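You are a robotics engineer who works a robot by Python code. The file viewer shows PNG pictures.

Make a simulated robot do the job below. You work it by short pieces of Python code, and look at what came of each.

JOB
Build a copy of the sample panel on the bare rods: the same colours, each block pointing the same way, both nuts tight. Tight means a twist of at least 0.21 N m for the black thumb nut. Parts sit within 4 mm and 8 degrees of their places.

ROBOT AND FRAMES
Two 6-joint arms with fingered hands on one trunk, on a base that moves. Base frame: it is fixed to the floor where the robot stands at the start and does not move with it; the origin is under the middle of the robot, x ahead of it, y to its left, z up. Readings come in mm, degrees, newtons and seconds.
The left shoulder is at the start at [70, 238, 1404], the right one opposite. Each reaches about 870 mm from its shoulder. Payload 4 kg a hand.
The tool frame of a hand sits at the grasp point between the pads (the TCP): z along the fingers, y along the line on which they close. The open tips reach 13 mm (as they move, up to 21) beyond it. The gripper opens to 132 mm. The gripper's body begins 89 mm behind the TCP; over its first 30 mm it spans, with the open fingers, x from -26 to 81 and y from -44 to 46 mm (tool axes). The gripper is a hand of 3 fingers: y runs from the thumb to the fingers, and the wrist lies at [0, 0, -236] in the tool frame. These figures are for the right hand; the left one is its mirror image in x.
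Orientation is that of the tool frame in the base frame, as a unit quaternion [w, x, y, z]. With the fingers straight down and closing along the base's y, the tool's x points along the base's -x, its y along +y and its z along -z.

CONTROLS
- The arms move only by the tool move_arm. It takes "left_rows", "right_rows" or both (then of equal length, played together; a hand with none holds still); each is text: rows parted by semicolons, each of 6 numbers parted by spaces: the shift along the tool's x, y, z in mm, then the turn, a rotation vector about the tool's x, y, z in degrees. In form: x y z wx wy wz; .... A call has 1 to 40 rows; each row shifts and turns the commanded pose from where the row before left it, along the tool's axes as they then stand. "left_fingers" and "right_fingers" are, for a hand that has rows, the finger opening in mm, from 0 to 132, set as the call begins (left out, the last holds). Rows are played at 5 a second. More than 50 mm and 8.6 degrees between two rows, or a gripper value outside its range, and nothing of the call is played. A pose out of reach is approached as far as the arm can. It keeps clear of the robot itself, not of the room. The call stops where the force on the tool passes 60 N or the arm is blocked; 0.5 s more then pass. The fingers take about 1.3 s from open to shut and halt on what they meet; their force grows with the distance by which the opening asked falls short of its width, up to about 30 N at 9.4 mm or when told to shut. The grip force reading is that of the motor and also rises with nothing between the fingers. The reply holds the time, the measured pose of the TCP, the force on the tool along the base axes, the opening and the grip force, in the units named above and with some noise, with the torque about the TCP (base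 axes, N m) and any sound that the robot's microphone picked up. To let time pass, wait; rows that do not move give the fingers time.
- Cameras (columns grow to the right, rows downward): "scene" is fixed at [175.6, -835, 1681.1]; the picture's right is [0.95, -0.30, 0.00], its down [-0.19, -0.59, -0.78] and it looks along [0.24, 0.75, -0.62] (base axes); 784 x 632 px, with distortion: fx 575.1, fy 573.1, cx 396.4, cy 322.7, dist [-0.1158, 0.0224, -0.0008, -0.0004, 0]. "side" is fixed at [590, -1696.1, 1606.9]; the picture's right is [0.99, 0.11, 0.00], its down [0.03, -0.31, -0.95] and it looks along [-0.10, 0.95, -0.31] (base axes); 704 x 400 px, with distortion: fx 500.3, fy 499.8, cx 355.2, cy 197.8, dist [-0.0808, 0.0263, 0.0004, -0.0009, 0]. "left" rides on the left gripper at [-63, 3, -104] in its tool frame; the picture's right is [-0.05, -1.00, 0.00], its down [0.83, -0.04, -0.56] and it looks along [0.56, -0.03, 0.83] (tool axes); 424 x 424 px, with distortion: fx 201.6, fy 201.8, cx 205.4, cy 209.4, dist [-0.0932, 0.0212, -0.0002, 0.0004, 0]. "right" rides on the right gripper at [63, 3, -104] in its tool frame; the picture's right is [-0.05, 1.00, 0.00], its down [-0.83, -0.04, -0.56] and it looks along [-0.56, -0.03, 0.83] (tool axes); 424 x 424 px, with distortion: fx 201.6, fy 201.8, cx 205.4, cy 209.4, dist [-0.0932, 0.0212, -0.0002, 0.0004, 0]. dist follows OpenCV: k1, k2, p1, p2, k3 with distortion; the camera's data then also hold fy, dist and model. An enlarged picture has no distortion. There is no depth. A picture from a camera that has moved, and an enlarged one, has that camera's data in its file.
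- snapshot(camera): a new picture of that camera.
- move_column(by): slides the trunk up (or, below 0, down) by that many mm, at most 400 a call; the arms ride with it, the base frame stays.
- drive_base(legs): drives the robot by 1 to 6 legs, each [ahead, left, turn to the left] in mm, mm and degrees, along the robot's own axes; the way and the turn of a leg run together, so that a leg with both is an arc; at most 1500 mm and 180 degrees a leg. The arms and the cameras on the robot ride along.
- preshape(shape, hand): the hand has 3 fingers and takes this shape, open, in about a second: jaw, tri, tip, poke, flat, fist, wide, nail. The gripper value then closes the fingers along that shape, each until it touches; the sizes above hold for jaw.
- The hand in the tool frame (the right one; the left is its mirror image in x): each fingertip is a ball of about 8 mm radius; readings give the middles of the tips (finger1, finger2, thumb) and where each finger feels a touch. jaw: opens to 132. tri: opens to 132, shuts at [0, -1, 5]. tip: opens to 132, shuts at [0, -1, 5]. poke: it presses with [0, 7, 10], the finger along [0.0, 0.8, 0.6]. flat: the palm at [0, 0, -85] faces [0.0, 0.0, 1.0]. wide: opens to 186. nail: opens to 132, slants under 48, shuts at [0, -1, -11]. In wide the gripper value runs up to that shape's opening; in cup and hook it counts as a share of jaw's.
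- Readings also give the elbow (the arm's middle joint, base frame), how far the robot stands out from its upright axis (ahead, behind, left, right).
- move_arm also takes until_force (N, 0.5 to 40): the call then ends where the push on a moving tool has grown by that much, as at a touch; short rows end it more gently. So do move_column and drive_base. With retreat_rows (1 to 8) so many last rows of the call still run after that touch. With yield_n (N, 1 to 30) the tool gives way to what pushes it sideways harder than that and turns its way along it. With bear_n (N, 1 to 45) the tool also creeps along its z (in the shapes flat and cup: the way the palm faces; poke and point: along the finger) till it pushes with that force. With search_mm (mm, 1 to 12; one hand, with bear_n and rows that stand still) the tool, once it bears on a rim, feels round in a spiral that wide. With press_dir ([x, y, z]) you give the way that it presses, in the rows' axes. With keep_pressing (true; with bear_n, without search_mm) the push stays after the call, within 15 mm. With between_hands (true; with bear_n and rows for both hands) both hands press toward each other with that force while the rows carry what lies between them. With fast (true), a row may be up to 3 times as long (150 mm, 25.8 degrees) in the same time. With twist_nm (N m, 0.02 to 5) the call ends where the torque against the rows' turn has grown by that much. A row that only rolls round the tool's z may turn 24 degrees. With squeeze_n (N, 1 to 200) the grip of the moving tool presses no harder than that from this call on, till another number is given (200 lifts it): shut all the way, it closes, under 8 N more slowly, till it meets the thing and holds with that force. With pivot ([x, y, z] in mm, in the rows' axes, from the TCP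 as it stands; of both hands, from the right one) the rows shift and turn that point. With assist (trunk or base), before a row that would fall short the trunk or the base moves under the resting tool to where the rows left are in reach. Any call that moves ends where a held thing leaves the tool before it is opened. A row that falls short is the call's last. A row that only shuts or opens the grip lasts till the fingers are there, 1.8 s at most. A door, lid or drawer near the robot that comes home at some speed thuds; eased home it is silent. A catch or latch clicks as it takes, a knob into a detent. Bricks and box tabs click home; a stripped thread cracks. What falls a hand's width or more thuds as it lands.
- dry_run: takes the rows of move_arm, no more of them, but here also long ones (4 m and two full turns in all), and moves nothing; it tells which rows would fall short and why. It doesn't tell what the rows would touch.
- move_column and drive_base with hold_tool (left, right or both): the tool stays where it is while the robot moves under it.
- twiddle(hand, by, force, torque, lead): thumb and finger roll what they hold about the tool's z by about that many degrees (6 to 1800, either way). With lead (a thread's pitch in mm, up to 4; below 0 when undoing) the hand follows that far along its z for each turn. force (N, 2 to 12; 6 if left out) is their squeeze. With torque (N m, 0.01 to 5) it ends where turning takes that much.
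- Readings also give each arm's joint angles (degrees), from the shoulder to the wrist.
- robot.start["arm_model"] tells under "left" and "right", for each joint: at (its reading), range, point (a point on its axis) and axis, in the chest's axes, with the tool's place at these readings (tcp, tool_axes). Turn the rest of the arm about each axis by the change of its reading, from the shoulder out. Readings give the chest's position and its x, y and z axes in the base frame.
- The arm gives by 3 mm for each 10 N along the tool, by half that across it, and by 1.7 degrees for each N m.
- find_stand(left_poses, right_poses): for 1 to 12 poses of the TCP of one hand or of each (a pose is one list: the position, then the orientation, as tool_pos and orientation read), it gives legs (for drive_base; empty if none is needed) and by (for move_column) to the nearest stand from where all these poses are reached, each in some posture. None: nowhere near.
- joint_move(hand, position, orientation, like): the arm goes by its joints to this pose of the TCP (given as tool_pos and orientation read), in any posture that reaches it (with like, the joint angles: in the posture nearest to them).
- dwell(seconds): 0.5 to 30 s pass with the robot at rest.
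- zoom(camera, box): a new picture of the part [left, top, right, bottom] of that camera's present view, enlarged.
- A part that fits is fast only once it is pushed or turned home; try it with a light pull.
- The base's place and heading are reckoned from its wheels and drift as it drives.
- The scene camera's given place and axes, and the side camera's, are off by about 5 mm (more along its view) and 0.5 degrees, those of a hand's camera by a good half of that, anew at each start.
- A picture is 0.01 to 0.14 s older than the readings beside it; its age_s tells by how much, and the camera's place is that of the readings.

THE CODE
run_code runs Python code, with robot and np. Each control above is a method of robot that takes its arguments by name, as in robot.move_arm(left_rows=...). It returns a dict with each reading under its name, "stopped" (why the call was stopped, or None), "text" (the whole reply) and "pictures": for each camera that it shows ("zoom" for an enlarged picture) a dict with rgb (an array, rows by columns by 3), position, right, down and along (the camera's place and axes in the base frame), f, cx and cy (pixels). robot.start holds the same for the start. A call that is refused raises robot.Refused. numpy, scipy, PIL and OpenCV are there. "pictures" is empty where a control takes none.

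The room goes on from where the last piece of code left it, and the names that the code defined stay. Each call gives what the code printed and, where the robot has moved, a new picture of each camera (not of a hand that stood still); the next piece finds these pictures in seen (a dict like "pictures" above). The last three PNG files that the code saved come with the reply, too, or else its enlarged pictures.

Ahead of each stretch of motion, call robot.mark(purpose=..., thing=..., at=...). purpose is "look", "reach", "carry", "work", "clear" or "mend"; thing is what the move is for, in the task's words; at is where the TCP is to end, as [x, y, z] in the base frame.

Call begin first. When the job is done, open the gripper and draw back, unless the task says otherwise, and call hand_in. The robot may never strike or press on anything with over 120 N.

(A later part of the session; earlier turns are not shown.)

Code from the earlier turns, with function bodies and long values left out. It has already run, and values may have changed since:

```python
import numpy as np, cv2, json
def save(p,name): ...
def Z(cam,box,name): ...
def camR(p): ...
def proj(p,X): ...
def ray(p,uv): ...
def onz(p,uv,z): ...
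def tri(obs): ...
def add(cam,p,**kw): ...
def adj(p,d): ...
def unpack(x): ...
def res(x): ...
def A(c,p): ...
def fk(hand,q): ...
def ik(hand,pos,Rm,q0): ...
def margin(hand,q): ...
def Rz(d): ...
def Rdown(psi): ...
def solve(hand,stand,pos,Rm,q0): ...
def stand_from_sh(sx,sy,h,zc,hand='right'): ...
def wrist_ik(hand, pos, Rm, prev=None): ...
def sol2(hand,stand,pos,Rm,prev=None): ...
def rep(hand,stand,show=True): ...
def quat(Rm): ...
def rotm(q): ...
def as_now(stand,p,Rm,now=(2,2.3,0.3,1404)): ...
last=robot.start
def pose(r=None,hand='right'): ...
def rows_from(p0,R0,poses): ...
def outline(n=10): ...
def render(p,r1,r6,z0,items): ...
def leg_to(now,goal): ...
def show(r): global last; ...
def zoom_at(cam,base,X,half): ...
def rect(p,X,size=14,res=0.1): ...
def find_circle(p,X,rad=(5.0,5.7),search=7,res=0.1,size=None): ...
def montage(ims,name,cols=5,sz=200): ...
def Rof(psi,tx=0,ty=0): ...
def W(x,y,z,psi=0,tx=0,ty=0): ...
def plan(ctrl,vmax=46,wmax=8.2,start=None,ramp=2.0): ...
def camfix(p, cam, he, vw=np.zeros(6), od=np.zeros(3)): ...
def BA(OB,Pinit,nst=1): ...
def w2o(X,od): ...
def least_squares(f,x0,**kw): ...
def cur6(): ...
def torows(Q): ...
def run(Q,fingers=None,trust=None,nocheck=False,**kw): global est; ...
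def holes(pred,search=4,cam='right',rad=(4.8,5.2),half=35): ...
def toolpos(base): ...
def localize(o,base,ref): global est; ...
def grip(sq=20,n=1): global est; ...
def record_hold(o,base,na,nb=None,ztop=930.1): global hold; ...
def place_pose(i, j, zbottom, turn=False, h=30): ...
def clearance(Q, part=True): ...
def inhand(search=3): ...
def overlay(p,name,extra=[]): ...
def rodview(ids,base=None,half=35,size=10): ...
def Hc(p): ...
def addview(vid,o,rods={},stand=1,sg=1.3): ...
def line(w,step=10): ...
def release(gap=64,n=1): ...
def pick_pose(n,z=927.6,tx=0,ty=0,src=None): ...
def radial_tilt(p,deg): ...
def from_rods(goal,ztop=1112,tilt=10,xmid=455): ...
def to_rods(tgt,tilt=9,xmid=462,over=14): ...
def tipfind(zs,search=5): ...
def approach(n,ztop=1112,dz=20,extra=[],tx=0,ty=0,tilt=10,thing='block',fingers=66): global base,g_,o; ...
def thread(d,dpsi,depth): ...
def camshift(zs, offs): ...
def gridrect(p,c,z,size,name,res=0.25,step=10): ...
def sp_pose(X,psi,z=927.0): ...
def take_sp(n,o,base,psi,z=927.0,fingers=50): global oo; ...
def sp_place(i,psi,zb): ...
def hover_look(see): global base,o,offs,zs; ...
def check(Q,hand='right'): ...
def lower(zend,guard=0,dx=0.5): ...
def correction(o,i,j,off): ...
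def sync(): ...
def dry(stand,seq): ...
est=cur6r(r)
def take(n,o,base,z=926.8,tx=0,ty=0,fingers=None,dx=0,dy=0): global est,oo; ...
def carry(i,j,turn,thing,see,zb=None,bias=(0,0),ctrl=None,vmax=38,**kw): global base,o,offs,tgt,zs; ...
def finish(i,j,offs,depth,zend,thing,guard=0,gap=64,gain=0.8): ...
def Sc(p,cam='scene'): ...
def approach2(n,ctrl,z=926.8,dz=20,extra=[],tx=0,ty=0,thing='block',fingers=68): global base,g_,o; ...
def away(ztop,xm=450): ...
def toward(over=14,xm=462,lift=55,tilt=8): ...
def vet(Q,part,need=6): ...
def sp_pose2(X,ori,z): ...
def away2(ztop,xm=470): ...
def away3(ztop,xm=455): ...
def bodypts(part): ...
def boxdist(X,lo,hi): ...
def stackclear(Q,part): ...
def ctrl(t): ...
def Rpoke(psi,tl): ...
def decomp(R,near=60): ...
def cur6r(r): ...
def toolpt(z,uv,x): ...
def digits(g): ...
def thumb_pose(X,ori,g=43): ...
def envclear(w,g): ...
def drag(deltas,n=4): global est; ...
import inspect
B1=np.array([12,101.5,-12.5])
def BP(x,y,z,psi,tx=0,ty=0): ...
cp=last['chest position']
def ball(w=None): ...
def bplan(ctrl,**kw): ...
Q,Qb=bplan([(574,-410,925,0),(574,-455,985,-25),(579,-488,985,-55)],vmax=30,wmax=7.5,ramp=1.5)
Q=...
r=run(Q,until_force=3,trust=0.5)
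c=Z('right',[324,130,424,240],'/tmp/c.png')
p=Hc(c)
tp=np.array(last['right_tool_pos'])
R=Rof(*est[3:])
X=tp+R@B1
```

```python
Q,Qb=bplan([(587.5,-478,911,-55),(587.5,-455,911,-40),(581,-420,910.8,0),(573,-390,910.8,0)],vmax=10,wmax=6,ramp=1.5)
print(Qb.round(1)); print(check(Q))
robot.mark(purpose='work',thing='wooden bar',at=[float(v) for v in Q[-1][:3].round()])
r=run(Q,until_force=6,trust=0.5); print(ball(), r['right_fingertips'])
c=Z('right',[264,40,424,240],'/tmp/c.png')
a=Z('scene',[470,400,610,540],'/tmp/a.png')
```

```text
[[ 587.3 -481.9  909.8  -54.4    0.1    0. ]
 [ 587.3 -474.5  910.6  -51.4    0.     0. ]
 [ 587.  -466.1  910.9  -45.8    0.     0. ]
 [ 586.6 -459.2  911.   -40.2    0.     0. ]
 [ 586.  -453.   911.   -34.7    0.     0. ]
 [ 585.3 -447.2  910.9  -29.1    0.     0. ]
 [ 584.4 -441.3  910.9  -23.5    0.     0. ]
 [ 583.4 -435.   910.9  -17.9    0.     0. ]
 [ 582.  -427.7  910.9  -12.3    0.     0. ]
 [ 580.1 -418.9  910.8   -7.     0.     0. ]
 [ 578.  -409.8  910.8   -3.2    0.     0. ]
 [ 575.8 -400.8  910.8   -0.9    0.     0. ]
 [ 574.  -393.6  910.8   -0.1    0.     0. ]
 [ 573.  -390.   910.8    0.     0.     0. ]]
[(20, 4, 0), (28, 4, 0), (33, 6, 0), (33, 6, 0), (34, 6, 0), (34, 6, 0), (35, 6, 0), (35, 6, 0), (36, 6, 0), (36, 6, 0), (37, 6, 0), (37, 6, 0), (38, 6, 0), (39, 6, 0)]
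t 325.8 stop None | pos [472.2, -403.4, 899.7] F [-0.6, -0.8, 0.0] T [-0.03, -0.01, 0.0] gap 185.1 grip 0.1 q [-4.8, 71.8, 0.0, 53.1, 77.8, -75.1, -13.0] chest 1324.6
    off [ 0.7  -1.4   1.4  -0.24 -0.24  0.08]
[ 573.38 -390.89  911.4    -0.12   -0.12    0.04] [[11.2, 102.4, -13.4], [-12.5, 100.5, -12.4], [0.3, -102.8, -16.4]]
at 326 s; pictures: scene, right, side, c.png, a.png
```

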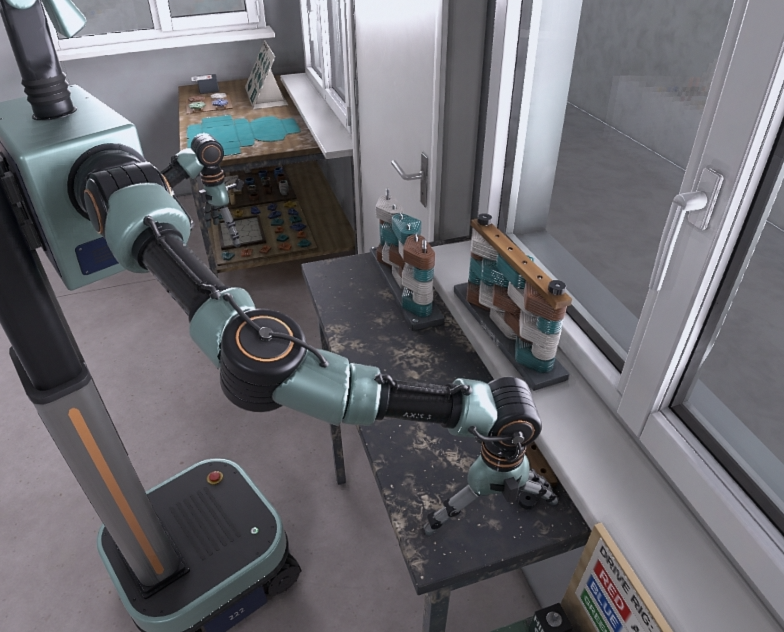

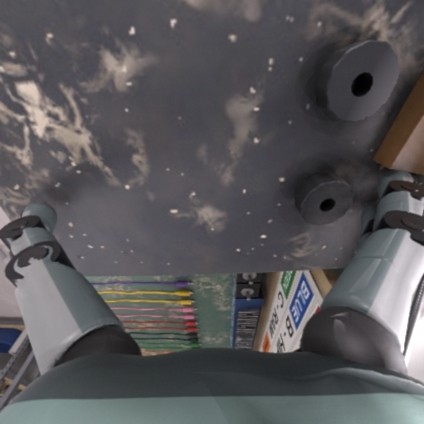

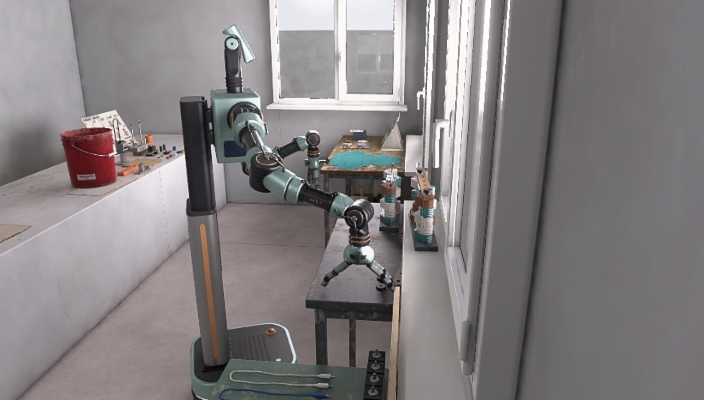

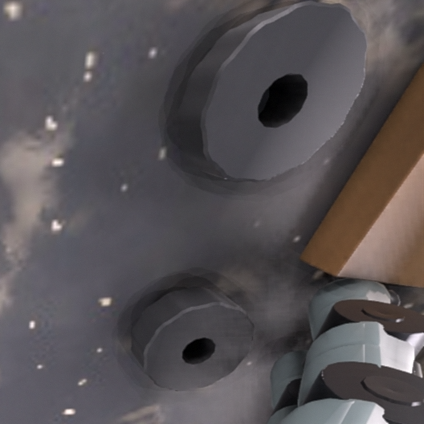

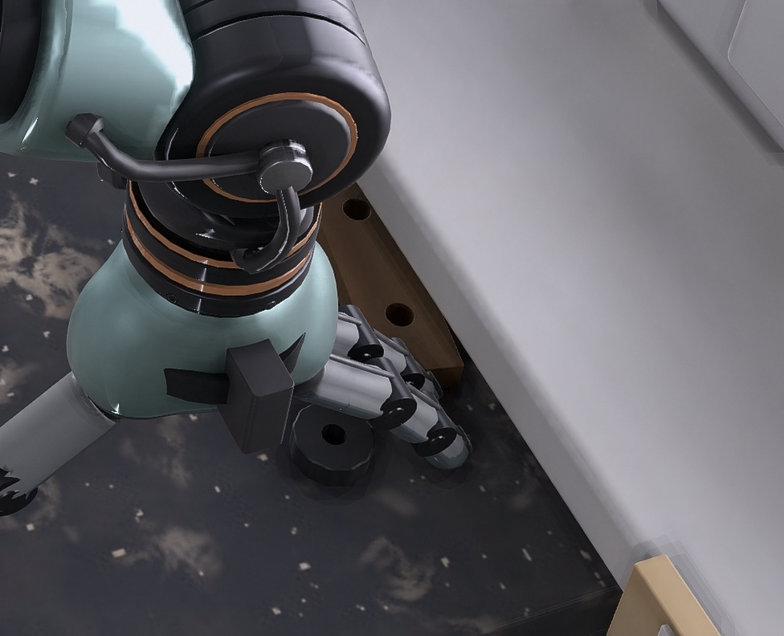

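```python
p=Hc(c); pa=Sc(a)
print('corner top',onz(p,(338,275),912.4),'bottom',onz(p,(302,260),900),'edge',onz(p,(424,155),912.4),'N1',onz(p,(283,100),916.4),'N2',onz(p,(198,351),916.4))
h6=onz(pa,(399,314),912.4); h5=onz(pa,(356,209),912.4); print(h6,h5,np.degrees(np.arctan2(*(h5-h6)[:2])),'N2',onz(pa,(333,434),916.4))
def simpush(path,end,th,c2=80.**2):
    # quasi-static, sticking contact; end = contact point in bar frame (lat, ax) from centre
    out=[]; P=np.array(path[0][:2],float)
    for q in path[1:]:
        for k in range(10):
            v=(np.array(q[:2])-P)/(10-k); u=np.array([np.sin(th),np.cos(th)]); n=np.array([np.cos(th),-np.sin(th)])
            rr=end[0]*n+end[1]*u; rp=np.array([-rr[1],rr[0]])
            f=np.linalg.solve(np.eye(2)+np.outer(rp,rp)/c2,v); th-=rp@f/c2; P=P+v
        out.append((*P.round(),round(np.degrees(th),1),*(P-rr).round(),round(np.degrees(np.arctan2(-f@n,f@u)))))
    return out
print(simpush([(587,-484)]+[q for q in Qb[1:]],(-10,-158),np.radians(1.5))[-1])
Q,Qb=bplan([(571,-335,910.8,0),(570,-290,910.8,-5),(545,-268,910.8,-15),(517,-228,910.8,-28)],vmax=14,wmax=6,ramp=1.5)
for s_ in simpush([ball()]+list(Qb),(-6,-158),np.arctan2(*(h5-h6)[:2])): print(s_)
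f2=np.array([q[:3]+Rof(*q[3:])@[-12,101.5,-12.5] for q in Q]); print('f2-N1',(np.linalg.norm(f2[:,:2]-[535.5,-343.6],axis=1)-14).round())
for zc in (1365,1380,1395):
    pv=None; o=[]
    for w in Q:
        s=sol2('right',(cp[0],cp[1],22.7,zc),w[:3],Rof(*w[3:]),pv); pv=s[1]; o.append((round(s[0]),round(s[1][1]),round(s[2])))
    print(zc,o)
```

```text
corner top [ 568.73 -381.39  912.4 ] bottom [ 568.82 -381.88  900.  ] edge [ 573.69 -354.3   912.4 ] N1 [ 536.48 -342.31  916.4 ] N2 [ 537.06 -400.37  916.4 ]
[ 586.65 -359.34  912.4 ] [ 595.43 -310.15  912.4 ] 10.124611111621029 N2 [ 536.29 -400.46  916.4 ]
(np.float64(573.0), np.float64(-390.0), np.float64(9.2), np.float64(608.0), np.float64(-236.0), 2)
(np.float64(573.0), np.float64(-386.0), np.float64(10.5), np.float64(608.0), np.float64(-231.0), 1)
(np.float64(573.0), np.float64(-375.0), np.float64(11.3), np.float64(609.0), np.float64(-221.0), 1)
(np.float64(572.0), np.float64(-362.0), np.float64(12.4), np.float64(612.0), np.float64(-209.0), 1)
(np.float64(572.0), np.float64(-348.0), np.float64(13.6), np.float64(614.0), np.float64(-196.0), 2)
(np.float64(571.0), np.float64(-335.0), np.float64(14.9), np.float64(617.0), np.float64(-184.0), 2)
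(np.float64(570.0), np.float64(-322.0), np.float64(16.4), np.float64(620.0), np.float64(-172.0), 3)
(np.float64(568.0), np.float64(-309.0), np.float64(18.2), np.float64(622.0), np.float64(-160.0), 4)
(np.float64(564.0), np.float64(-296.0), np.float64(20.5), np.float64(624.0), np.float64(-150.0), 7)
(np.float64(558.0), np.float64(-284.0), np.float64(23.5), np.float64(626.0), np.float64(-141.0), 13)
(np.float64(550.0), np.float64(-273.0), np.float64(26.9), np.float64(626.0), np.float64(-134.0), 20)
(np.float64(542.0), np.float64(-262.0), np.float64(30.4), np.float64(627.0), np.float64(-129.0), 26)
(np.float64(534.0), np.float64(-252.0), np.float64(34.1), np.float64(627.0), np.float64(-124.0), 32)
(np.float64(526.0), np.float64(-241.0), np.float64(37.8), np.float64(627.0), np.float64(-119.0), 37)
(np.float64(520.0), np.float64(-232.0), np.float64(40.8), np.float64(627.0), np.float64(-116.0), 42)
(np.float64(517.0), np.float64(-228.0), np.float64(42.3), np.float64(627.0), np.float64(-115.0), 45)
f2-N1 [62. 53. 42. 32. 24. 19. 18. 21. 27. 34. 44. 56. 69. 80. 85.]
1365 [(40, 64, 0), (40, 64, 0), (40, 65, 0), (41, 65, 0), (41, 66, 0), (41, 66, 0), (42, 66, 0), (42, 67, 0), (43, 68, 0), (44, 69, 0), (44, 69, 0), (44, 69, 0), (43, 68, 0), (42, 67, 0), (41, 67, 0)]
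1380 [(40, 61, 0), (41, 62, 0), (41, 62, 0), (41, 63, 0), (41, 63, 0), (41, 63, 0), (41, 63, 0), (42, 64, 0), (42, 64, 0), (43, 65, 0), (43, 65, 0), (43, 65, 0), (42, 64, 0), (41, 63, 0), (40, 62, 0)]
1395 [(36, 59, 0), (41, 59, 0), (41, 60, 0), (42, 60, 0), (42, 60, 0), (42, 60, 0), (42, 61, 0), (42, 61, 0), (42, 61, 0), (42, 61, 0), (42, 62, 0), (42, 61, 0), (41, 60, 0), (40, 59, 0), (39, 59, 0)]
at 326 s; pictures: none, as the robot has not moved
```

```python
s=robot.snapshot(camera='scene')['pictures']['scene']; ps=Sc(s)
for uv in [(620,418),(640,432),(700,505),(470,241),(441,247)]: print(uv,onz(ps,uv,951).round())
print('table far edge',onz(ps,(465,236),900).round(),onz(ps,(303,263),900).round())
b0=ball(); path=[np.array([b0[0]+2,b0[1]+0.5,910.8,0,0,0])]
th=np.radians(10.1); end=(-7,-158); N1=np.array([536,-343.])
for k in range(40):
    P=path[-1].copy(); psi=min(5,20-np.degrees(th))
    for dirn in np.arange(np.degrees(th)-60,20,2.):
        Pn=P.copy(); Pn[:2]+=12*np.array([np.sin(np.radians(dirn)),np.cos(np.radians(dirn))]); Pn[3]=min(0,psi)
        w=BP(*Pn); f2=(w[:3]+Rof(*w[3:])@[-12,101.5,-12.5])[:2]
        if (f2[1]>N1[1] and np.linalg.norm(f2-N1)>33) or f2[0]>=570: break
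    o=simpush([P,Pn],end,th)[-1]; th=np.radians(o[2]); path.append(Pn)
    u=np.array([np.sin(th),np.cos(th)]); C=np.array(o[3:5]); e=C-150*u
    print([float(v) for v in o],'psi',round(Pn[3]),'end',e.round(),'far',(C+150*u).round(),'knuckle x',round(e[0]+44*u[0]+55*u[1]))
    if e[0]+44*u[0]+55*u[1]<586 or th>1: break
path=np.array(path)
```

```text
(620, 418) [ 747. -328.  951.]
(640, 432) [ 761. -367.  951.]
(700, 505) [ 762. -521.  951.]
(470, 241) [738. 295. 951.]
(441, 247) [658. 290. 951.]
table far edge [774. 402. 900.] [333. 404. 900.]
[570.0, -380.0, 12.3, 610.0, -227.0, 7.0] psi 0 end [ 578. -374.] far [642. -80.] knuckle x 641
[570.0, -368.0, 13.2, 613.0, -215.0, 1.0] psi 0 end [ 579. -361.] far [647. -69.] knuckle x 642
[570.0, -356.0, 14.2, 615.0, -204.0, 1.0] psi 0 end [ 578. -349.] far [652. -59.] knuckle x 642
[570.0, -344.0, 15.2, 618.0, -193.0, 1.0] psi 0 end [ 579. -338.] far [657. -48.] knuckle x 643
[570.0, -332.0, 16.2, 621.0, -182.0, 1.0] psi 0 end [ 579. -326.] far [663. -38.] knuckle x 644
[570.0, -320.0, 17.3, 624.0, -171.0, 2.0] psi 0 end [ 579. -314.] far [669. -28.] knuckle x 645
[567.0, -308.0, 19.3, 626.0, -161.0, 6.0] psi 0 end [ 576. -303.] far [676. -19.] knuckle x 643
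[561.0, -298.0, 22.1, 626.0, -154.0, 14.0] psi 0 end [ 570. -293.] far [682. -15.] knuckle x 637
[554.0, -288.0, 25.2, 627.0, -148.0, 21.0] psi -2 end [ 563. -284.] far [691. -12.] knuckle x 632
[547.0, -278.0, 28.3, 627.0, -142.0, 21.0] psi -5 end [ 556. -274.] far [698. -10.] knuckle x 625
[541.0, -268.0, 31.4, 628.0, -136.0, 21.0] psi -8 end [ 550. -264.] far [706.  -8.] knuckle x 620
[535.0, -258.0, 34.5, 630.0, -131.0, 21.0] psi -11 end [ 545. -255.] far [715.  -7.] knuckle x 615
[530.0, -247.0, 37.6, 631.0, -125.0, 21.0] psi -14 end [ 539. -244.] far [723.  -6.] knuckle x 610
[525.0, -236.0, 40.7, 633.0, -120.0, 21.0] psi -18 end [ 535. -234.] far [731.  -6.] knuckle x 606
[521.0, -224.0, 43.8, 635.0, -115.0, 21.0] psi -21 end [ 531. -223.] far [739.  -7.] knuckle x 601
[518.0, -213.0, 46.9, 637.0, -109.0, 21.0] psi -24 end [ 527. -211.] far [747.  -7.] knuckle x 597
[515.0, -201.0, 50.0, 640.0, -104.0, 21.0] psi -27 end [ 525. -200.] far [755.  -8.] knuckle x 594
[513.0, -189.0, 53.1, 643.0, -99.0, 21.0] psi -30 end [ 523. -189.] far [763.  -9.] knuckle x 591
[512.0, -177.0, 56.2, 646.0, -95.0, 21.0] psi -33 end [ 521. -178.] far [771. -12.] knuckle x 589
[511.0, -165.0, 59.3, 650.0, -90.0, 21.0] psi -36 end [ 521. -167.] far [779. -13.] knuckle x 587
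at 326 s; pictures: none, as the robot has not moved
```

```python
robot.mark(purpose='work',thing='wooden bar',at=[439,-266,898])
r=robot.move_column(by=62,hold_tool='right'); show(r)
m=cur6r(r); print('now',ball(m),'est',ball()); est[:]=0.5*(est+m)
pts=[(572,-385,0),(570.5,-374,0),(570,-360,0),(570,-346,0),(570,-332,0),(569.5,-319,0),(566.5,-307,-1),(561,-297,-2),(554,-287.5,-4),(547.5,-278,-6),(543,-271,-7.5),(541,-267.5,-8)]
Q=np.array([BP(x,y,910.8,ps_) for x,y,ps_ in pts]); print(check(Q))
r=run(Q,until_force=6,trust=0.5); print(ball(), r['right_fingertips'])
c=Z('right',[264,40,424,240],'/tmp/c.png')
a=Z('scene',[440,360,580,500],'/tmp/a.png')
```

```text
t 327.3 stop None | pos [472.2, -402.7, 898.9] F [0.6, 0.1, 0.4] T [-0.04, 0.0, 0.02] gap 185.4 grip 0.1 q [8.3, 60.7, 0.0, 40.0, 63.8, -73.7, -21.0] chest 1387.1
now [ 573.75 -391.1   911.37   -0.24   -0.16    0.  ] est [ 573.38 -390.89  911.4    -0.12   -0.12    0.04]
[(39, 4, 0), (41, 6, 0), (42, 6, 0), (42, 6, 0), (42, 6, 0), (42, 6, 0), (42, 6, 0), (43, 6, 0), (44, 6, 0), (45, 6, 0), (45, 6, 0), (46, 6, 0)]
t 333.5 stop None | pos [438.1, -264.1, 897.9] F [0.1, 0.4, -0.1] T [-0.01, 0.01, -0.01] gap 185.4 grip 0.1 q [-19.7, 68.3, 0.0, 82.1, 70.7, -67.1, 22.8] chest 1386.9
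    off [-0.72  1.16 -0.4   0.13 -0.43 -0.38]
[ 540.6  -266.75  910.94   -7.93   -0.22   -0.19] [[12.2, 102.5, -13.3], [-12.5, 100.5, -12.4], [0.3, -102.8, -16.4]]
at 333 s; pictures: scene, right, left, side, c.png, a.png
```

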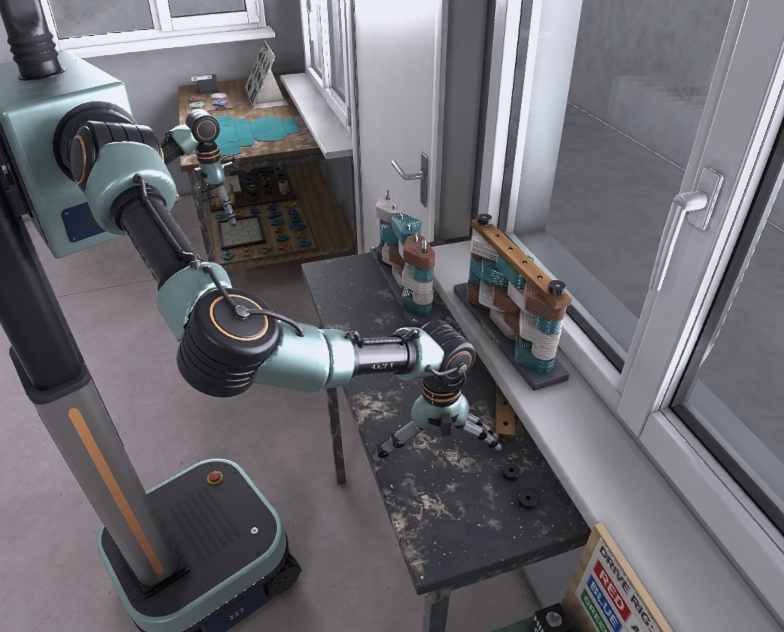

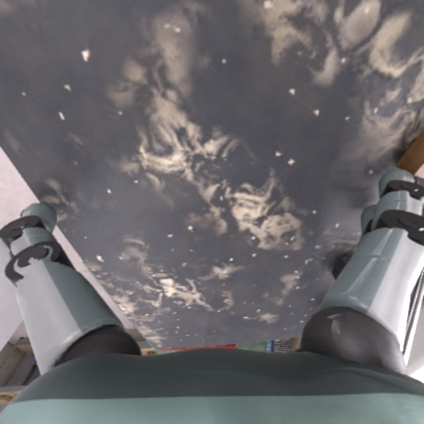

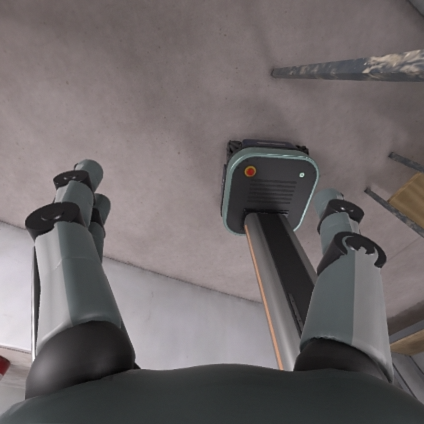

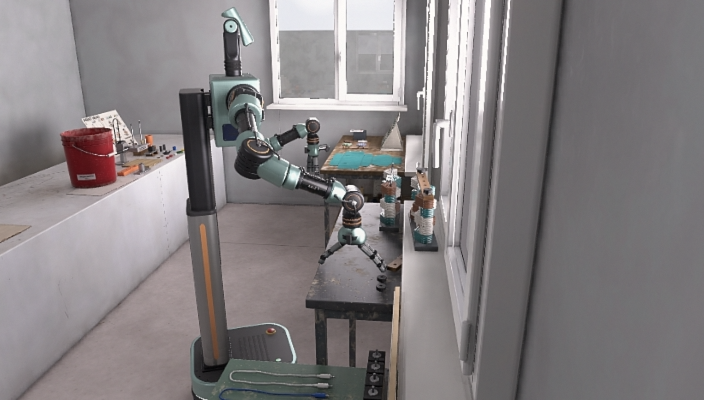

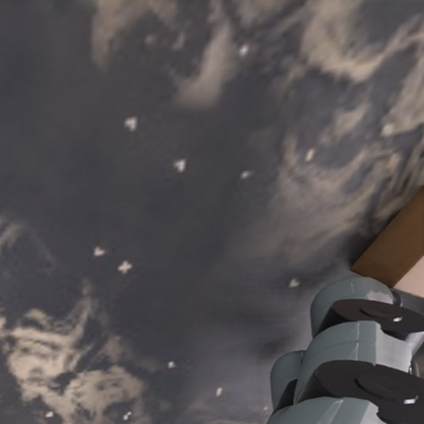

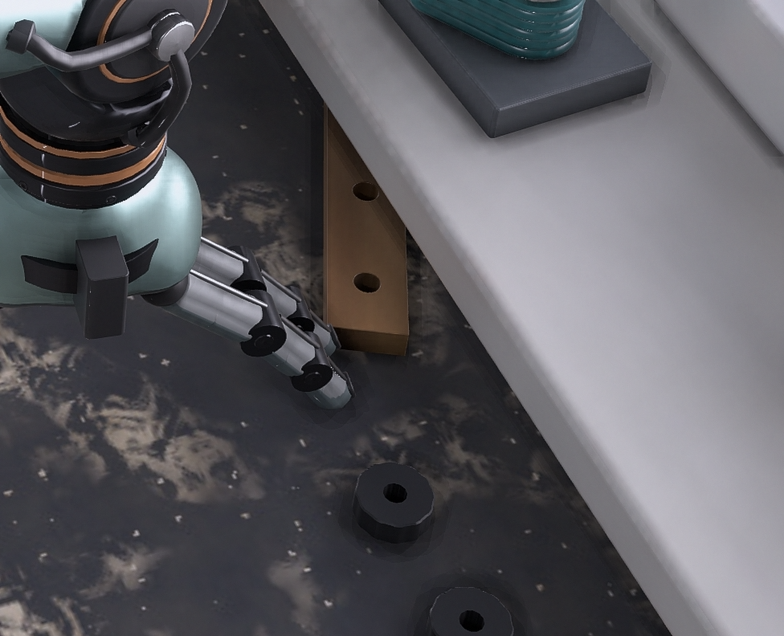

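```python
pa=Sc(a)
h6=onz(pa,(367,282),912.4); h5=onz(pa,(366,190),912.4); th=np.arctan2(*(h5-h6)[:2]); print(h6,h5,np.degrees(th))
for uv in [(328,326),(409,334),(407,232),(327,110)]: print(uv,onz(pa,uv,912.4).round(1))
print('N1',onz(pa,(395,493),916.4))
p=Hc(c); print('corner',onz(p,(392,287),912.4),onz(p,(351,268),900))
```

```text
[ 573.6  -245.73  912.4 ] [ 595.75 -200.23  912.4 ] 25.962716017262466
(328, 326) [ 548.8 -261.5  912.4]
(409, 334) [ 577.2 -275.   912.4]
(407, 232) [ 601.2 -226.5  912.4]
(327, 110) [ 600.9 -152.7  912.4]
N1 [ 535.71 -343.71  916.4 ]
corner [ 548.82 -263.18  912.4 ] [ 548.61 -262.71  900.  ]
at 333 s; pictures: none, as the robot has not moved
```

```python
def BR(x,y,z,psi,a_): return BP(x,y,z,psi,a_*np.cos(np.radians(psi)),a_*np.sin(np.radians(psi)))
H6=np.array([573.4,-246.2]); END=np.array([428,-326.])
s_=np.linspace(0,1,13)
path=[np.r_[H6+(END-H6)*t,919,-30-40*t] for t in s_]
for o in simpush(path,(0,-125),np.radians(25.7),c2=87.**2): print([float(v) for v in o])
for zc in (1387,1420,1450):
    pv=None; o=[]
    for q in path:
        w=BR(*q,-12); s=sol2('right',(cp[0],cp[1],22.7,zc),w[:3],Rof(*w[3:]),pv); pv=s[1]; o.append((round(s[0]),round(s[1][1]),round(s[2])))
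    print(zc,o)
w=BR(*path[0],-12); R=Rof(*w[3:]); print(w, w[:3]+R@[-12,101.5,-12.5], w[:3]+R@[0,-102,-16], w[:3]+R@[81,0,-89])
w=BR(*path[-1],-12); R=Rof(*w[3:]); print(w, w[:3]+R@[-12,101.5,-12.5], w[:3]+R@[0,-102,-16], w[:3]+R@[81,0,-89])
```

```text
[561.0, -253.0, 28.1, 620.0, -142.0, 168.0]
[549.0, -260.0, 30.4, 612.0, -151.0, 169.0]
[537.0, -266.0, 32.5, 604.0, -160.0, 170.0]
[525.0, -273.0, 34.5, 595.0, -170.0, 171.0]
[513.0, -279.0, 36.4, 587.0, -179.0, 171.0]
[501.0, -286.0, 38.1, 578.0, -188.0, 172.0]
[489.0, -293.0, 39.7, 568.0, -196.0, 173.0]
[476.0, -299.0, 41.2, 559.0, -205.0, 173.0]
[464.0, -306.0, 42.7, 549.0, -214.0, 174.0]
[452.0, -313.0, 44.0, 539.0, -223.0, 174.0]
[440.0, -319.0, 45.2, 529.0, -231.0, 175.0]
[428.0, -326.0, 46.3, 518.0, -240.0, 175.0]
1387 [(18, 45, 0), (18, 46, 0), (18, 47, 0), (18, 49, 0), (19, 50, 0), (19, 52, 0), (20, 53, 0), (22, 55, 0), (23, 57, 0), (25, 59, 0), (27, 61, 0), (29, 63, 0), (32, 66, 0)]
1420 [(22, 41, 0), (22, 42, 0), (22, 43, 0), (22, 45, 0), (22, 46, 0), (22, 47, 0), (23, 48, 0), (23, 50, 0), (24, 51, 0), (25, 53, 0), (27, 54, 0), (28, 56, 0), (30, 58, 0)]
1450 [(26, 38, 0), (26, 39, 0), (25, 40, 0), (25, 41, 0), (25, 42, 0), (25, 43, 0), (25, 44, 0), (26, 45, 0), (26, 47, 0), (27, 48, 0), (28, 49, 0), (29, 50, 0), (30, 52, 0)]
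[ 478.33 -207.87  909.27  -30.    -10.39    6.  ] [ 561.66 -266.53  923.99] [ 391.66 -153.99  924.92] [ 527.2  -123.23  979.48]
[ 379.81 -235.52  909.27  -70.     -4.1    11.28] [ 405.94 -334.03  923.99] [ 348.05 -138.54  924.92] [ 471.65 -202.1   979.48]
at 333 s; pictures: none, as the robot has not moved
```

```python
b0=ball()
seq=[(538.5,-269,914,-10,-1),(539,-268,922,-14,-3.5),(546,-263,927,-19,-6),(558,-255.5,928,-24,-9),(569,-249,926.5,-28,-11),(573.4,-246.2,924,-30,-12)]
Q=np.array([BR(*s_) for s_ in seq]); print(check(Q))
robot.mark(purpose='reach',thing='wooden bar',at=[478,-208,909])
r=run(Q,trust=0.5); print(ball())
w=BR(573.4,-246.2,916.5,-30,-12)
r=run(line(w,2.5),until_force=2.5,trust=0.5); print(ball(),r['right_fingertips'])
c=Z('right',[324,120,424,240],'/tmp/c.png')
a=Z('scene',[475,395,535,455],'/tmp/a.png')
b=Z('side',[378,245,412,280],'/tmp/b.png')
```

```text
[(45, 6, 0), (41, 6, 0), (33, 6, 0), (24, 6, 0), (19, 6, 0), (17, 6, 0)]
t 335.1 stop None | pos [477.1, -207.4, 915.0] F [0.2, 0.0, -0.3] T [0.03, 0.01, -0.01] gap 185.4 grip 0.2 q [7.5, 46.7, 0.0, 78.1, 37.7, -97.4, 43.9] chest 1387.0
    off [-1.23  0.47  0.73 -0.17  0.12 -0.12]
[ 572.72 -246.11  924.46  -30.08  -10.33    5.94]
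t 336.2 stop None | pos [477.5, -208.4, 907.8] F [-0.6, 0.2, 1.2] T [-0.04, -0.18, -0.02] gap 185.4 grip 0.0 q [8.0, 45.7, 0.0, 76.6, 36.4, -96.4, 43.0] chest 1387.0
    right_touch [[13.3, 105.9, -6.9], None, None]
    off [-0.83 -0.53  1.03 -0.07  0.08 -0.29]
[ 572.94 -246.51  917.24  -30.03  -10.35    5.86] [[12.2, 102.5, -13.3], [-12.5, 100.5, -12.4], [0.3, -102.8, -16.4]]
at 336 s; pictures: scene, right, side, c.png, a.png, b.png
```

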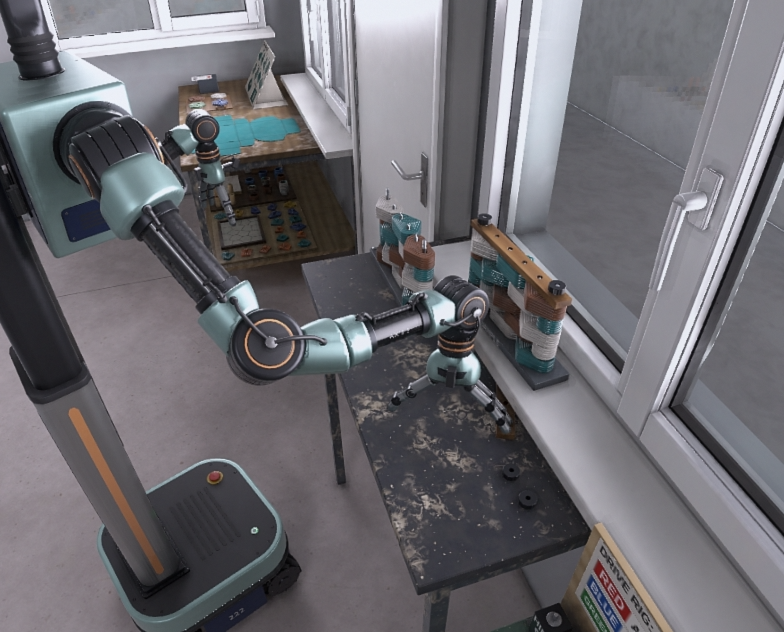

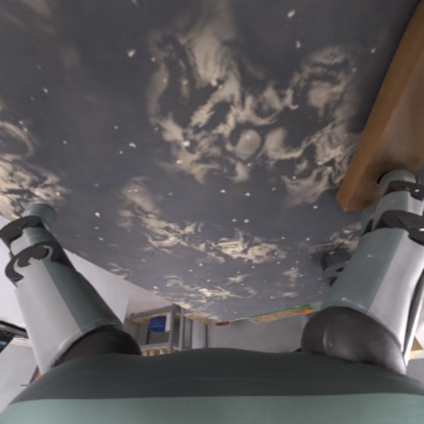

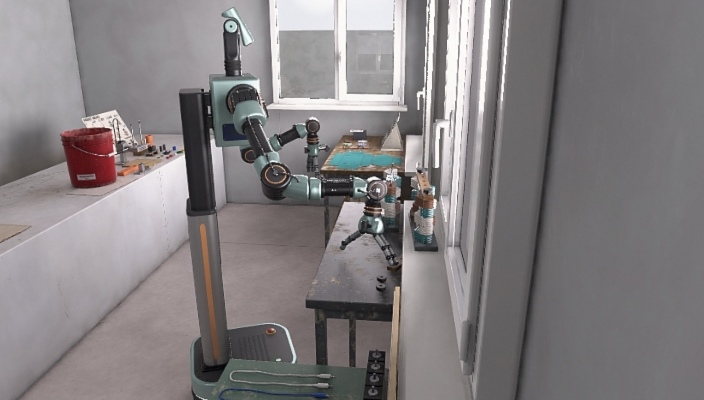

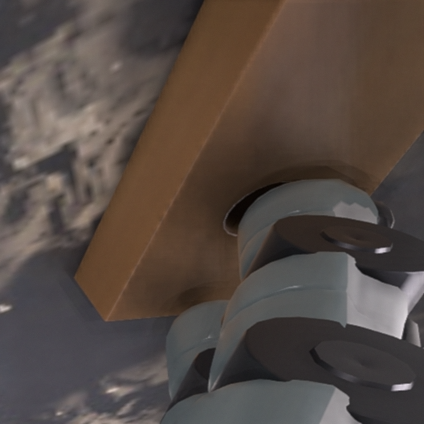

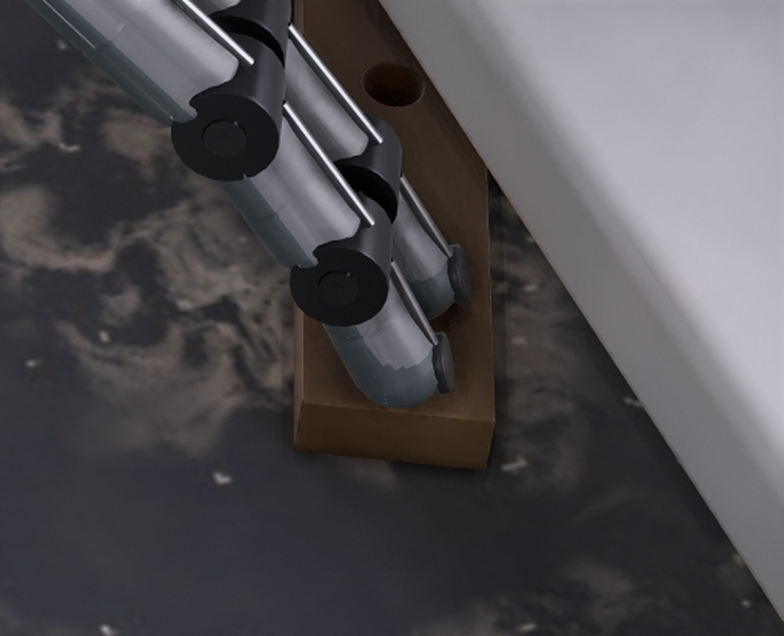

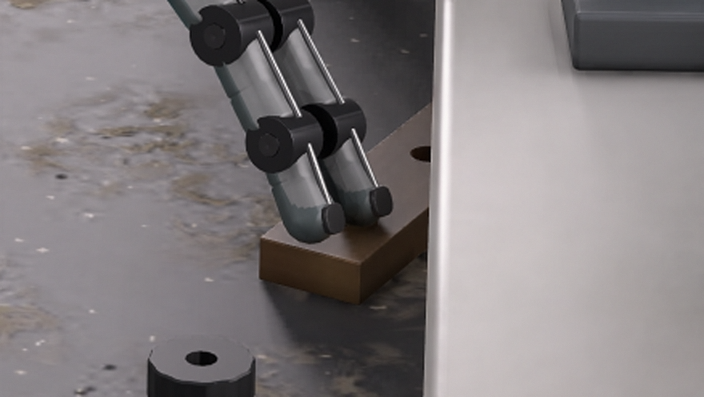

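```python
b0=ball(); z0=b0[2]
tt=np.cumsum([0,0,0,0,2,4,7,10,13,15,15,15,15,15,15,14,12,8,4.]); tt/=tt[-1]
Q=np.array([BR(*(b0[:2]+(END-b0[:2])*t),z0,-30-38*t,-12) for t in tt]); Q[:4]=est
pd=[float(v) for v in Rof(*est[3:]).T@[0,0,-1.]]
robot.mark(purpose='work',thing='wooden bar',at=[379,-237,907])
r=run(Q,trust=0.3,bear_n=4,press_dir=pd); print(ball(),r['right_fingertips'])
a=Z('scene',[400,360,560,520],'/tmp/a.png')
```

```text
t 340.4 stop None | pos [378.2, -238.3, 907.0] F [0.9, 0.7, 4.6] T [-0.46, -0.25, 0.14] gap 184.7 grip 0.1 q [-21.0, 67.2, 0.0, 91.1, 66.2, -81.2, 91.5] chest 1387.0
    right_touch [[10.9, 102.6, -7.9], None, None]
    off [ 1.52 -1.04 -0.51  0.48 -0.78 -0.48]
[ 429.62 -326.28  917.9   -67.66   -5.04   10.79] [[11.4, 101.0, -11.9], [-12.5, 100.5, -12.4], [0.3, -102.8, -16.4]]
at 341 s; pictures: scene, right, side, a.png
```

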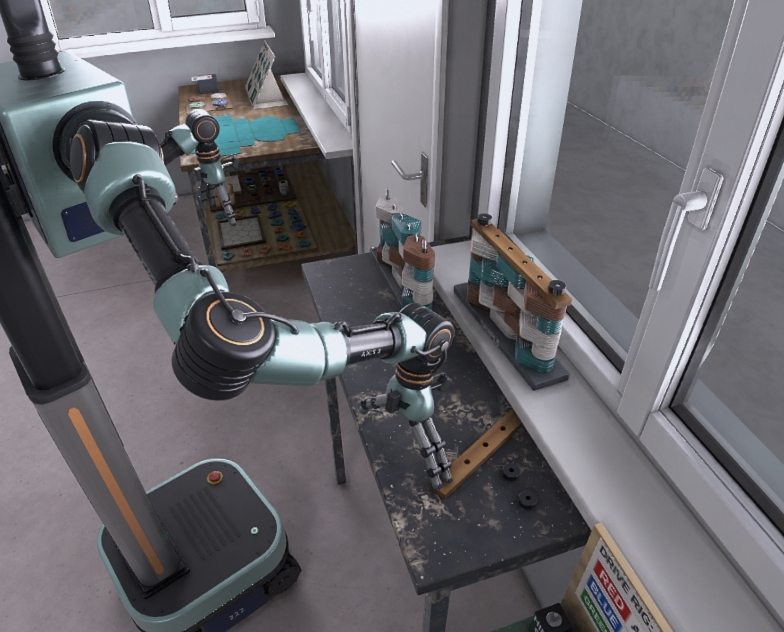

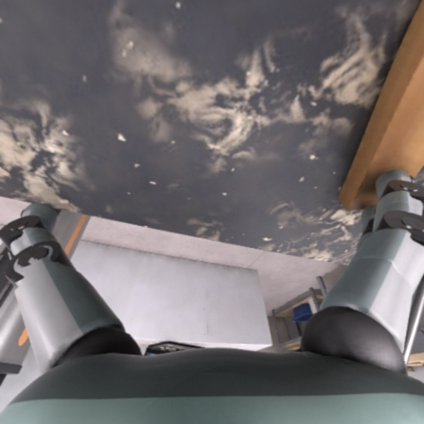

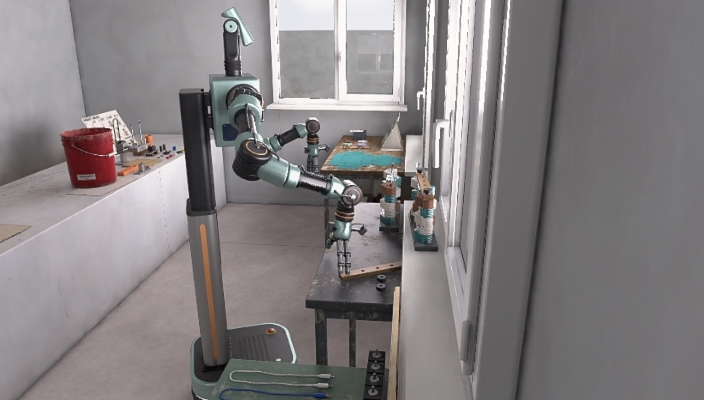

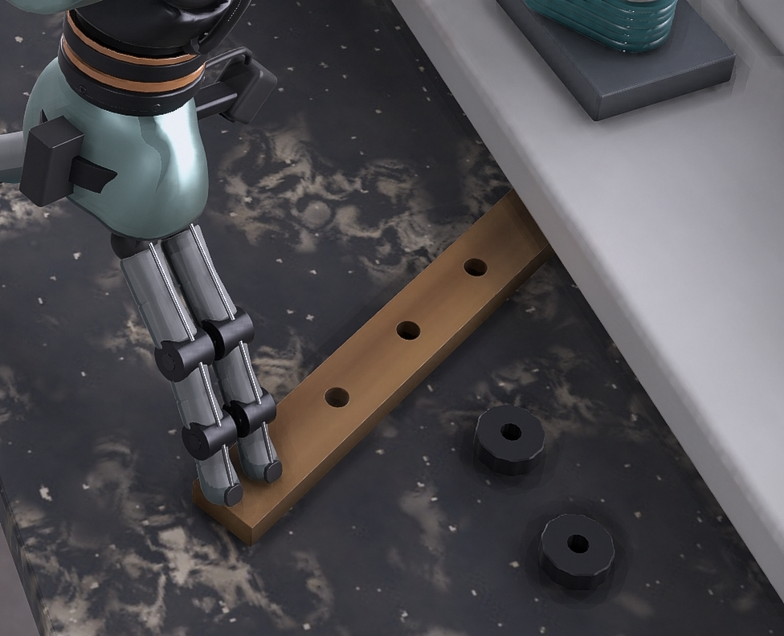

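```python
pa=Sc(a)
Hs=np.array([onz(pa,uv,912.4) for uv in [(337,397),(408,330),(475,266)]]); print(Hs); d=Hs[2]-Hs[0]; th=np.degrees(np.arctan2(d[0],d[1])); C=(Hs[1]+Hs[2])/2; print(th,C,np.linalg.norm(d))
print('nuts',onz(pa,(511,432),916.4),onz(pa,(578,543),916.4))
print('sample base',[onz(pa,uv,z).round(1) for uv,z in [((597,120),951),((733,82),951)]])
a2=Z('scene',[450,200,600,400],'/tmp/b.png')
b=Z('side',[390,160,460,270],'/tmp/c.png'); pb=Sc(b,'side')
```

```text
[[ 475.14 -302.03  912.4 ]
 [ 519.29 -278.35  912.4 ]
 [ 563.64 -254.25  912.4 ]]
61.63542383428144 [ 541.47 -266.3   912.4 ] 100.57220676533238
nuts [ 535.69 -343.78  916.4 ] [ 536.6  -400.39  916.4 ]
sample base [array([ 637. , -221.2,  951. ]), array([ 709.9, -218.7,  951. ])]
at 341 s; pictures: b.png, c.png
```

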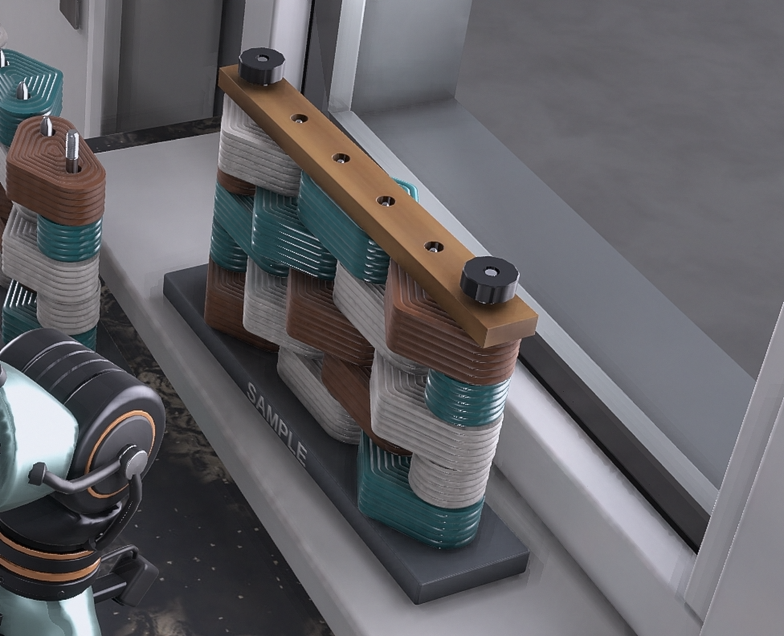

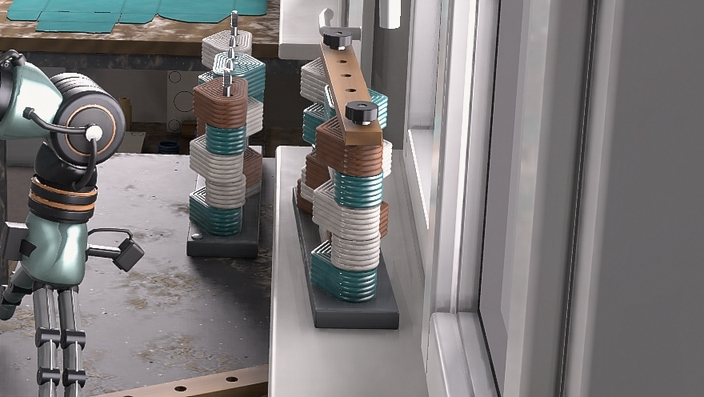

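```python
robot.mark(purpose='reach',thing='wooden bar',at=[541,-266,915])
w=est.copy(); w[2]+=22; w[0]+=2
r=run(np.array([est+(w-est)*0.35,w]),trust=0.5)
Q=plan([W(420,-245,975,-65,-2,5),W(500,-262,975,-61.6),W(538,-268,958,-61.6)],vmax=26,ramp=1.5); print(len(Q),check(Q))
r=run(Q,fingers=46); print(r['right_fingertips'])
u=np.array([np.sin(np.radians(th)),np.cos(np.radians(th)),0])
o,ims,base=holes({'h%d'%k:C+u*s_ for k,s_ in [(6,-125),(5,-75),(4,-25),(3,25)]})
print(o); montage(ims,'/tmp/m.png') if False else None
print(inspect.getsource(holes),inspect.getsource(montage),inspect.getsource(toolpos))
```

```text
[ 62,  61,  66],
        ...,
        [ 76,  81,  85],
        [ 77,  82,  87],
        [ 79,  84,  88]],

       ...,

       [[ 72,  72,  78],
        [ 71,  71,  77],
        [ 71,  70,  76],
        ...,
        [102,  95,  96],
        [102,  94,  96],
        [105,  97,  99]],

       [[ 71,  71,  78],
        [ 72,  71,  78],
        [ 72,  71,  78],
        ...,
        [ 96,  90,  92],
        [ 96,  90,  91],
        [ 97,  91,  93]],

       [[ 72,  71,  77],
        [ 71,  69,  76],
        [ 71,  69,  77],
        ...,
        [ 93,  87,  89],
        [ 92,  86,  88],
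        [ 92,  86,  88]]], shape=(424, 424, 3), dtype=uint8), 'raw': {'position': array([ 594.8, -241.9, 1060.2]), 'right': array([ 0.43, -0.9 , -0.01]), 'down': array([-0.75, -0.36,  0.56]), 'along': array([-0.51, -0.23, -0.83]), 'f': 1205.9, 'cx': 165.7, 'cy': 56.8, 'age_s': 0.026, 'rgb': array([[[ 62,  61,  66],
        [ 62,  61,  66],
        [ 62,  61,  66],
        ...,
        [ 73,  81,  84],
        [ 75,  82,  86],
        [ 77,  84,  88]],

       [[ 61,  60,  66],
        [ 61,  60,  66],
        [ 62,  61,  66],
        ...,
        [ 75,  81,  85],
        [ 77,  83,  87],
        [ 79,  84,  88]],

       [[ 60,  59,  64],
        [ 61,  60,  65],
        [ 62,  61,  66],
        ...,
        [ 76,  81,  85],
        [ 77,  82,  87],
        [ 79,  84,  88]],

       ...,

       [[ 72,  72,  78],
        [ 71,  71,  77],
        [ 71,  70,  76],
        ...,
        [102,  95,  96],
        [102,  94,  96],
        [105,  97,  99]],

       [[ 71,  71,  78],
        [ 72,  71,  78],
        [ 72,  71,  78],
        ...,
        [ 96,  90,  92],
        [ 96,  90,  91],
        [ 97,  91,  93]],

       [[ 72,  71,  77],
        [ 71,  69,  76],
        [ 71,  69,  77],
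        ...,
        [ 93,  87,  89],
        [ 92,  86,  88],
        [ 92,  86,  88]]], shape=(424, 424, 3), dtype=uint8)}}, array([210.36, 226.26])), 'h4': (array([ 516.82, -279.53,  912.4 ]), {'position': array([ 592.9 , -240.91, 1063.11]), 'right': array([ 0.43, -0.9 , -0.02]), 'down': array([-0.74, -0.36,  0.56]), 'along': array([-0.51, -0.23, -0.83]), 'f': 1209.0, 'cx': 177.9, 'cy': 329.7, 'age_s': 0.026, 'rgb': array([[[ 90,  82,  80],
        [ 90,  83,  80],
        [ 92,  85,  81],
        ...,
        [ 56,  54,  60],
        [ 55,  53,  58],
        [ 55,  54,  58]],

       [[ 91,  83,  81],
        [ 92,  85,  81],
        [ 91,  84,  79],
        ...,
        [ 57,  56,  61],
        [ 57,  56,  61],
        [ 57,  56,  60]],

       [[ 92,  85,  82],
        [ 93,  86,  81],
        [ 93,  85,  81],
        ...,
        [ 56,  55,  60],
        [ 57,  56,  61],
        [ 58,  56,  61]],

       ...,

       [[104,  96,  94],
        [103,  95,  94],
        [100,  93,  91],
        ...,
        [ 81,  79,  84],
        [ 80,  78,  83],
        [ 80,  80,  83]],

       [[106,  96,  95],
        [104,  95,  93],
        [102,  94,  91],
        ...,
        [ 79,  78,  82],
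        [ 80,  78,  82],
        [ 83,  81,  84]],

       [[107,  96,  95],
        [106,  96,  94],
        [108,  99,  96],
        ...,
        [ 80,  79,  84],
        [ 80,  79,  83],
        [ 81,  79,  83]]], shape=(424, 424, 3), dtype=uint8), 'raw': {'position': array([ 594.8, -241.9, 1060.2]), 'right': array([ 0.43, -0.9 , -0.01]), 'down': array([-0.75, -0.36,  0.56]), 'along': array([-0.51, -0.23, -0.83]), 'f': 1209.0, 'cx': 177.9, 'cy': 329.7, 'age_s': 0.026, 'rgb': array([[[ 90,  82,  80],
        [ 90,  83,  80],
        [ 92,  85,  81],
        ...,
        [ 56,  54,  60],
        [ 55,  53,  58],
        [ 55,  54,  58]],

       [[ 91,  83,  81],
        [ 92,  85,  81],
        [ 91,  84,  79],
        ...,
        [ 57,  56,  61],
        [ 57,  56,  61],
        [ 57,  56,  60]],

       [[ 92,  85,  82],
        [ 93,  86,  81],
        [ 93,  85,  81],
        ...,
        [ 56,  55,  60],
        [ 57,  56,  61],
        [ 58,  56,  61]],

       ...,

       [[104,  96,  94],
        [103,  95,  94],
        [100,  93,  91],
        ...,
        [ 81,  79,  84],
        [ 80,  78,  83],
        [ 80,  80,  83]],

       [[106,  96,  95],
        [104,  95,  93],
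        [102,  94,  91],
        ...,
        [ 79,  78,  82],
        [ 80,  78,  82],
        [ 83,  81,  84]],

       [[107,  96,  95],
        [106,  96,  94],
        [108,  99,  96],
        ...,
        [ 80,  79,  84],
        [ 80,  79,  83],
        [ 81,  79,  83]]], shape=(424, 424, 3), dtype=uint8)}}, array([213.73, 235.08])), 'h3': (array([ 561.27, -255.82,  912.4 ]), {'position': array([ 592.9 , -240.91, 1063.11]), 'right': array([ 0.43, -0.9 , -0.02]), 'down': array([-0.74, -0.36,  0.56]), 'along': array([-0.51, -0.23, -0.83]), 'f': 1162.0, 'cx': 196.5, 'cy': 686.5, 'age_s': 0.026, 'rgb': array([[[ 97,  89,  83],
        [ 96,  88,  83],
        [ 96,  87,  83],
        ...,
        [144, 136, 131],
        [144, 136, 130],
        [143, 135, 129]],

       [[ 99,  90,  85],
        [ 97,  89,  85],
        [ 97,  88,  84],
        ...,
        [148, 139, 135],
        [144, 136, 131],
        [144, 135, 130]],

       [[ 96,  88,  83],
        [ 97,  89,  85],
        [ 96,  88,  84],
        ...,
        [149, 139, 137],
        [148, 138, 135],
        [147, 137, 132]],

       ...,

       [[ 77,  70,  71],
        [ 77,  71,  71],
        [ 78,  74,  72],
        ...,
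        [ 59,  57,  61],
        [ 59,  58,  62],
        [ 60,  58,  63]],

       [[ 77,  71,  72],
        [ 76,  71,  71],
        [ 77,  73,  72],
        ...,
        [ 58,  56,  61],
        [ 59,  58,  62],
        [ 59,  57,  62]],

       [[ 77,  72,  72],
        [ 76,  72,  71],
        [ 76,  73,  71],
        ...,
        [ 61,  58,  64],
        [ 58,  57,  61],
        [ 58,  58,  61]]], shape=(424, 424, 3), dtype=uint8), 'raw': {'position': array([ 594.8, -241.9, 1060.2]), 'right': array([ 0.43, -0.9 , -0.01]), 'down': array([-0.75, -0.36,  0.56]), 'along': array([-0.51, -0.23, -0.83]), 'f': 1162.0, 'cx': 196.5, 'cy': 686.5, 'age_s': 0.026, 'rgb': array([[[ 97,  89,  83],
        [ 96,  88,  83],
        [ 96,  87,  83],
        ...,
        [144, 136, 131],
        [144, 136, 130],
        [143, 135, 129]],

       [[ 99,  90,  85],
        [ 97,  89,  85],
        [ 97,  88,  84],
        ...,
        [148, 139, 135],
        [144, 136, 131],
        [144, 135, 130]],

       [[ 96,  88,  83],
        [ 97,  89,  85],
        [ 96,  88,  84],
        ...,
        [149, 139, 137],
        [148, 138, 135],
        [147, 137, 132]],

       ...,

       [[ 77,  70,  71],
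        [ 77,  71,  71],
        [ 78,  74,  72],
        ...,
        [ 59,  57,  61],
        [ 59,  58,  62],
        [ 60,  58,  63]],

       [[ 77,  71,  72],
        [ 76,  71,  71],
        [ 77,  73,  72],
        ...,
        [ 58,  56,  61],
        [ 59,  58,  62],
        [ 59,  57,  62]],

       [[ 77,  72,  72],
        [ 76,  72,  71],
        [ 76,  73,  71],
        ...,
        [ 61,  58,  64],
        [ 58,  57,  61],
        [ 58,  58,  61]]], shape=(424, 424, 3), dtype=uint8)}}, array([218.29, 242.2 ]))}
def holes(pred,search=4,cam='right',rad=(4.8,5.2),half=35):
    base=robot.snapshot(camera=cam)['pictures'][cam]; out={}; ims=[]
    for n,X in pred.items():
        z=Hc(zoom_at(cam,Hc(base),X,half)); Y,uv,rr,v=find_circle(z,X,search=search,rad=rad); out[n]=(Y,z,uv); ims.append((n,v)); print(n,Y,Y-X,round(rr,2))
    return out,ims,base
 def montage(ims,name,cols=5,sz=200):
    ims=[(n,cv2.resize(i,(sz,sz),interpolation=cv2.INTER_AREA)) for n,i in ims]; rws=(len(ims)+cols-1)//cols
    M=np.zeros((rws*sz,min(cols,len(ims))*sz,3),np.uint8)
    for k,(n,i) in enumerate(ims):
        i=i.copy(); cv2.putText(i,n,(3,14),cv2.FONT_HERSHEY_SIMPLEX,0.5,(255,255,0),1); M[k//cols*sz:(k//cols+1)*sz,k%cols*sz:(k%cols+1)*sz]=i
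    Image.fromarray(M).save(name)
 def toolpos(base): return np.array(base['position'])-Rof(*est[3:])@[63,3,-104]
at 344 s; pictures: scene, right, side, 843_zoom.png, 844_zoom.png, 845_zoom.png
```

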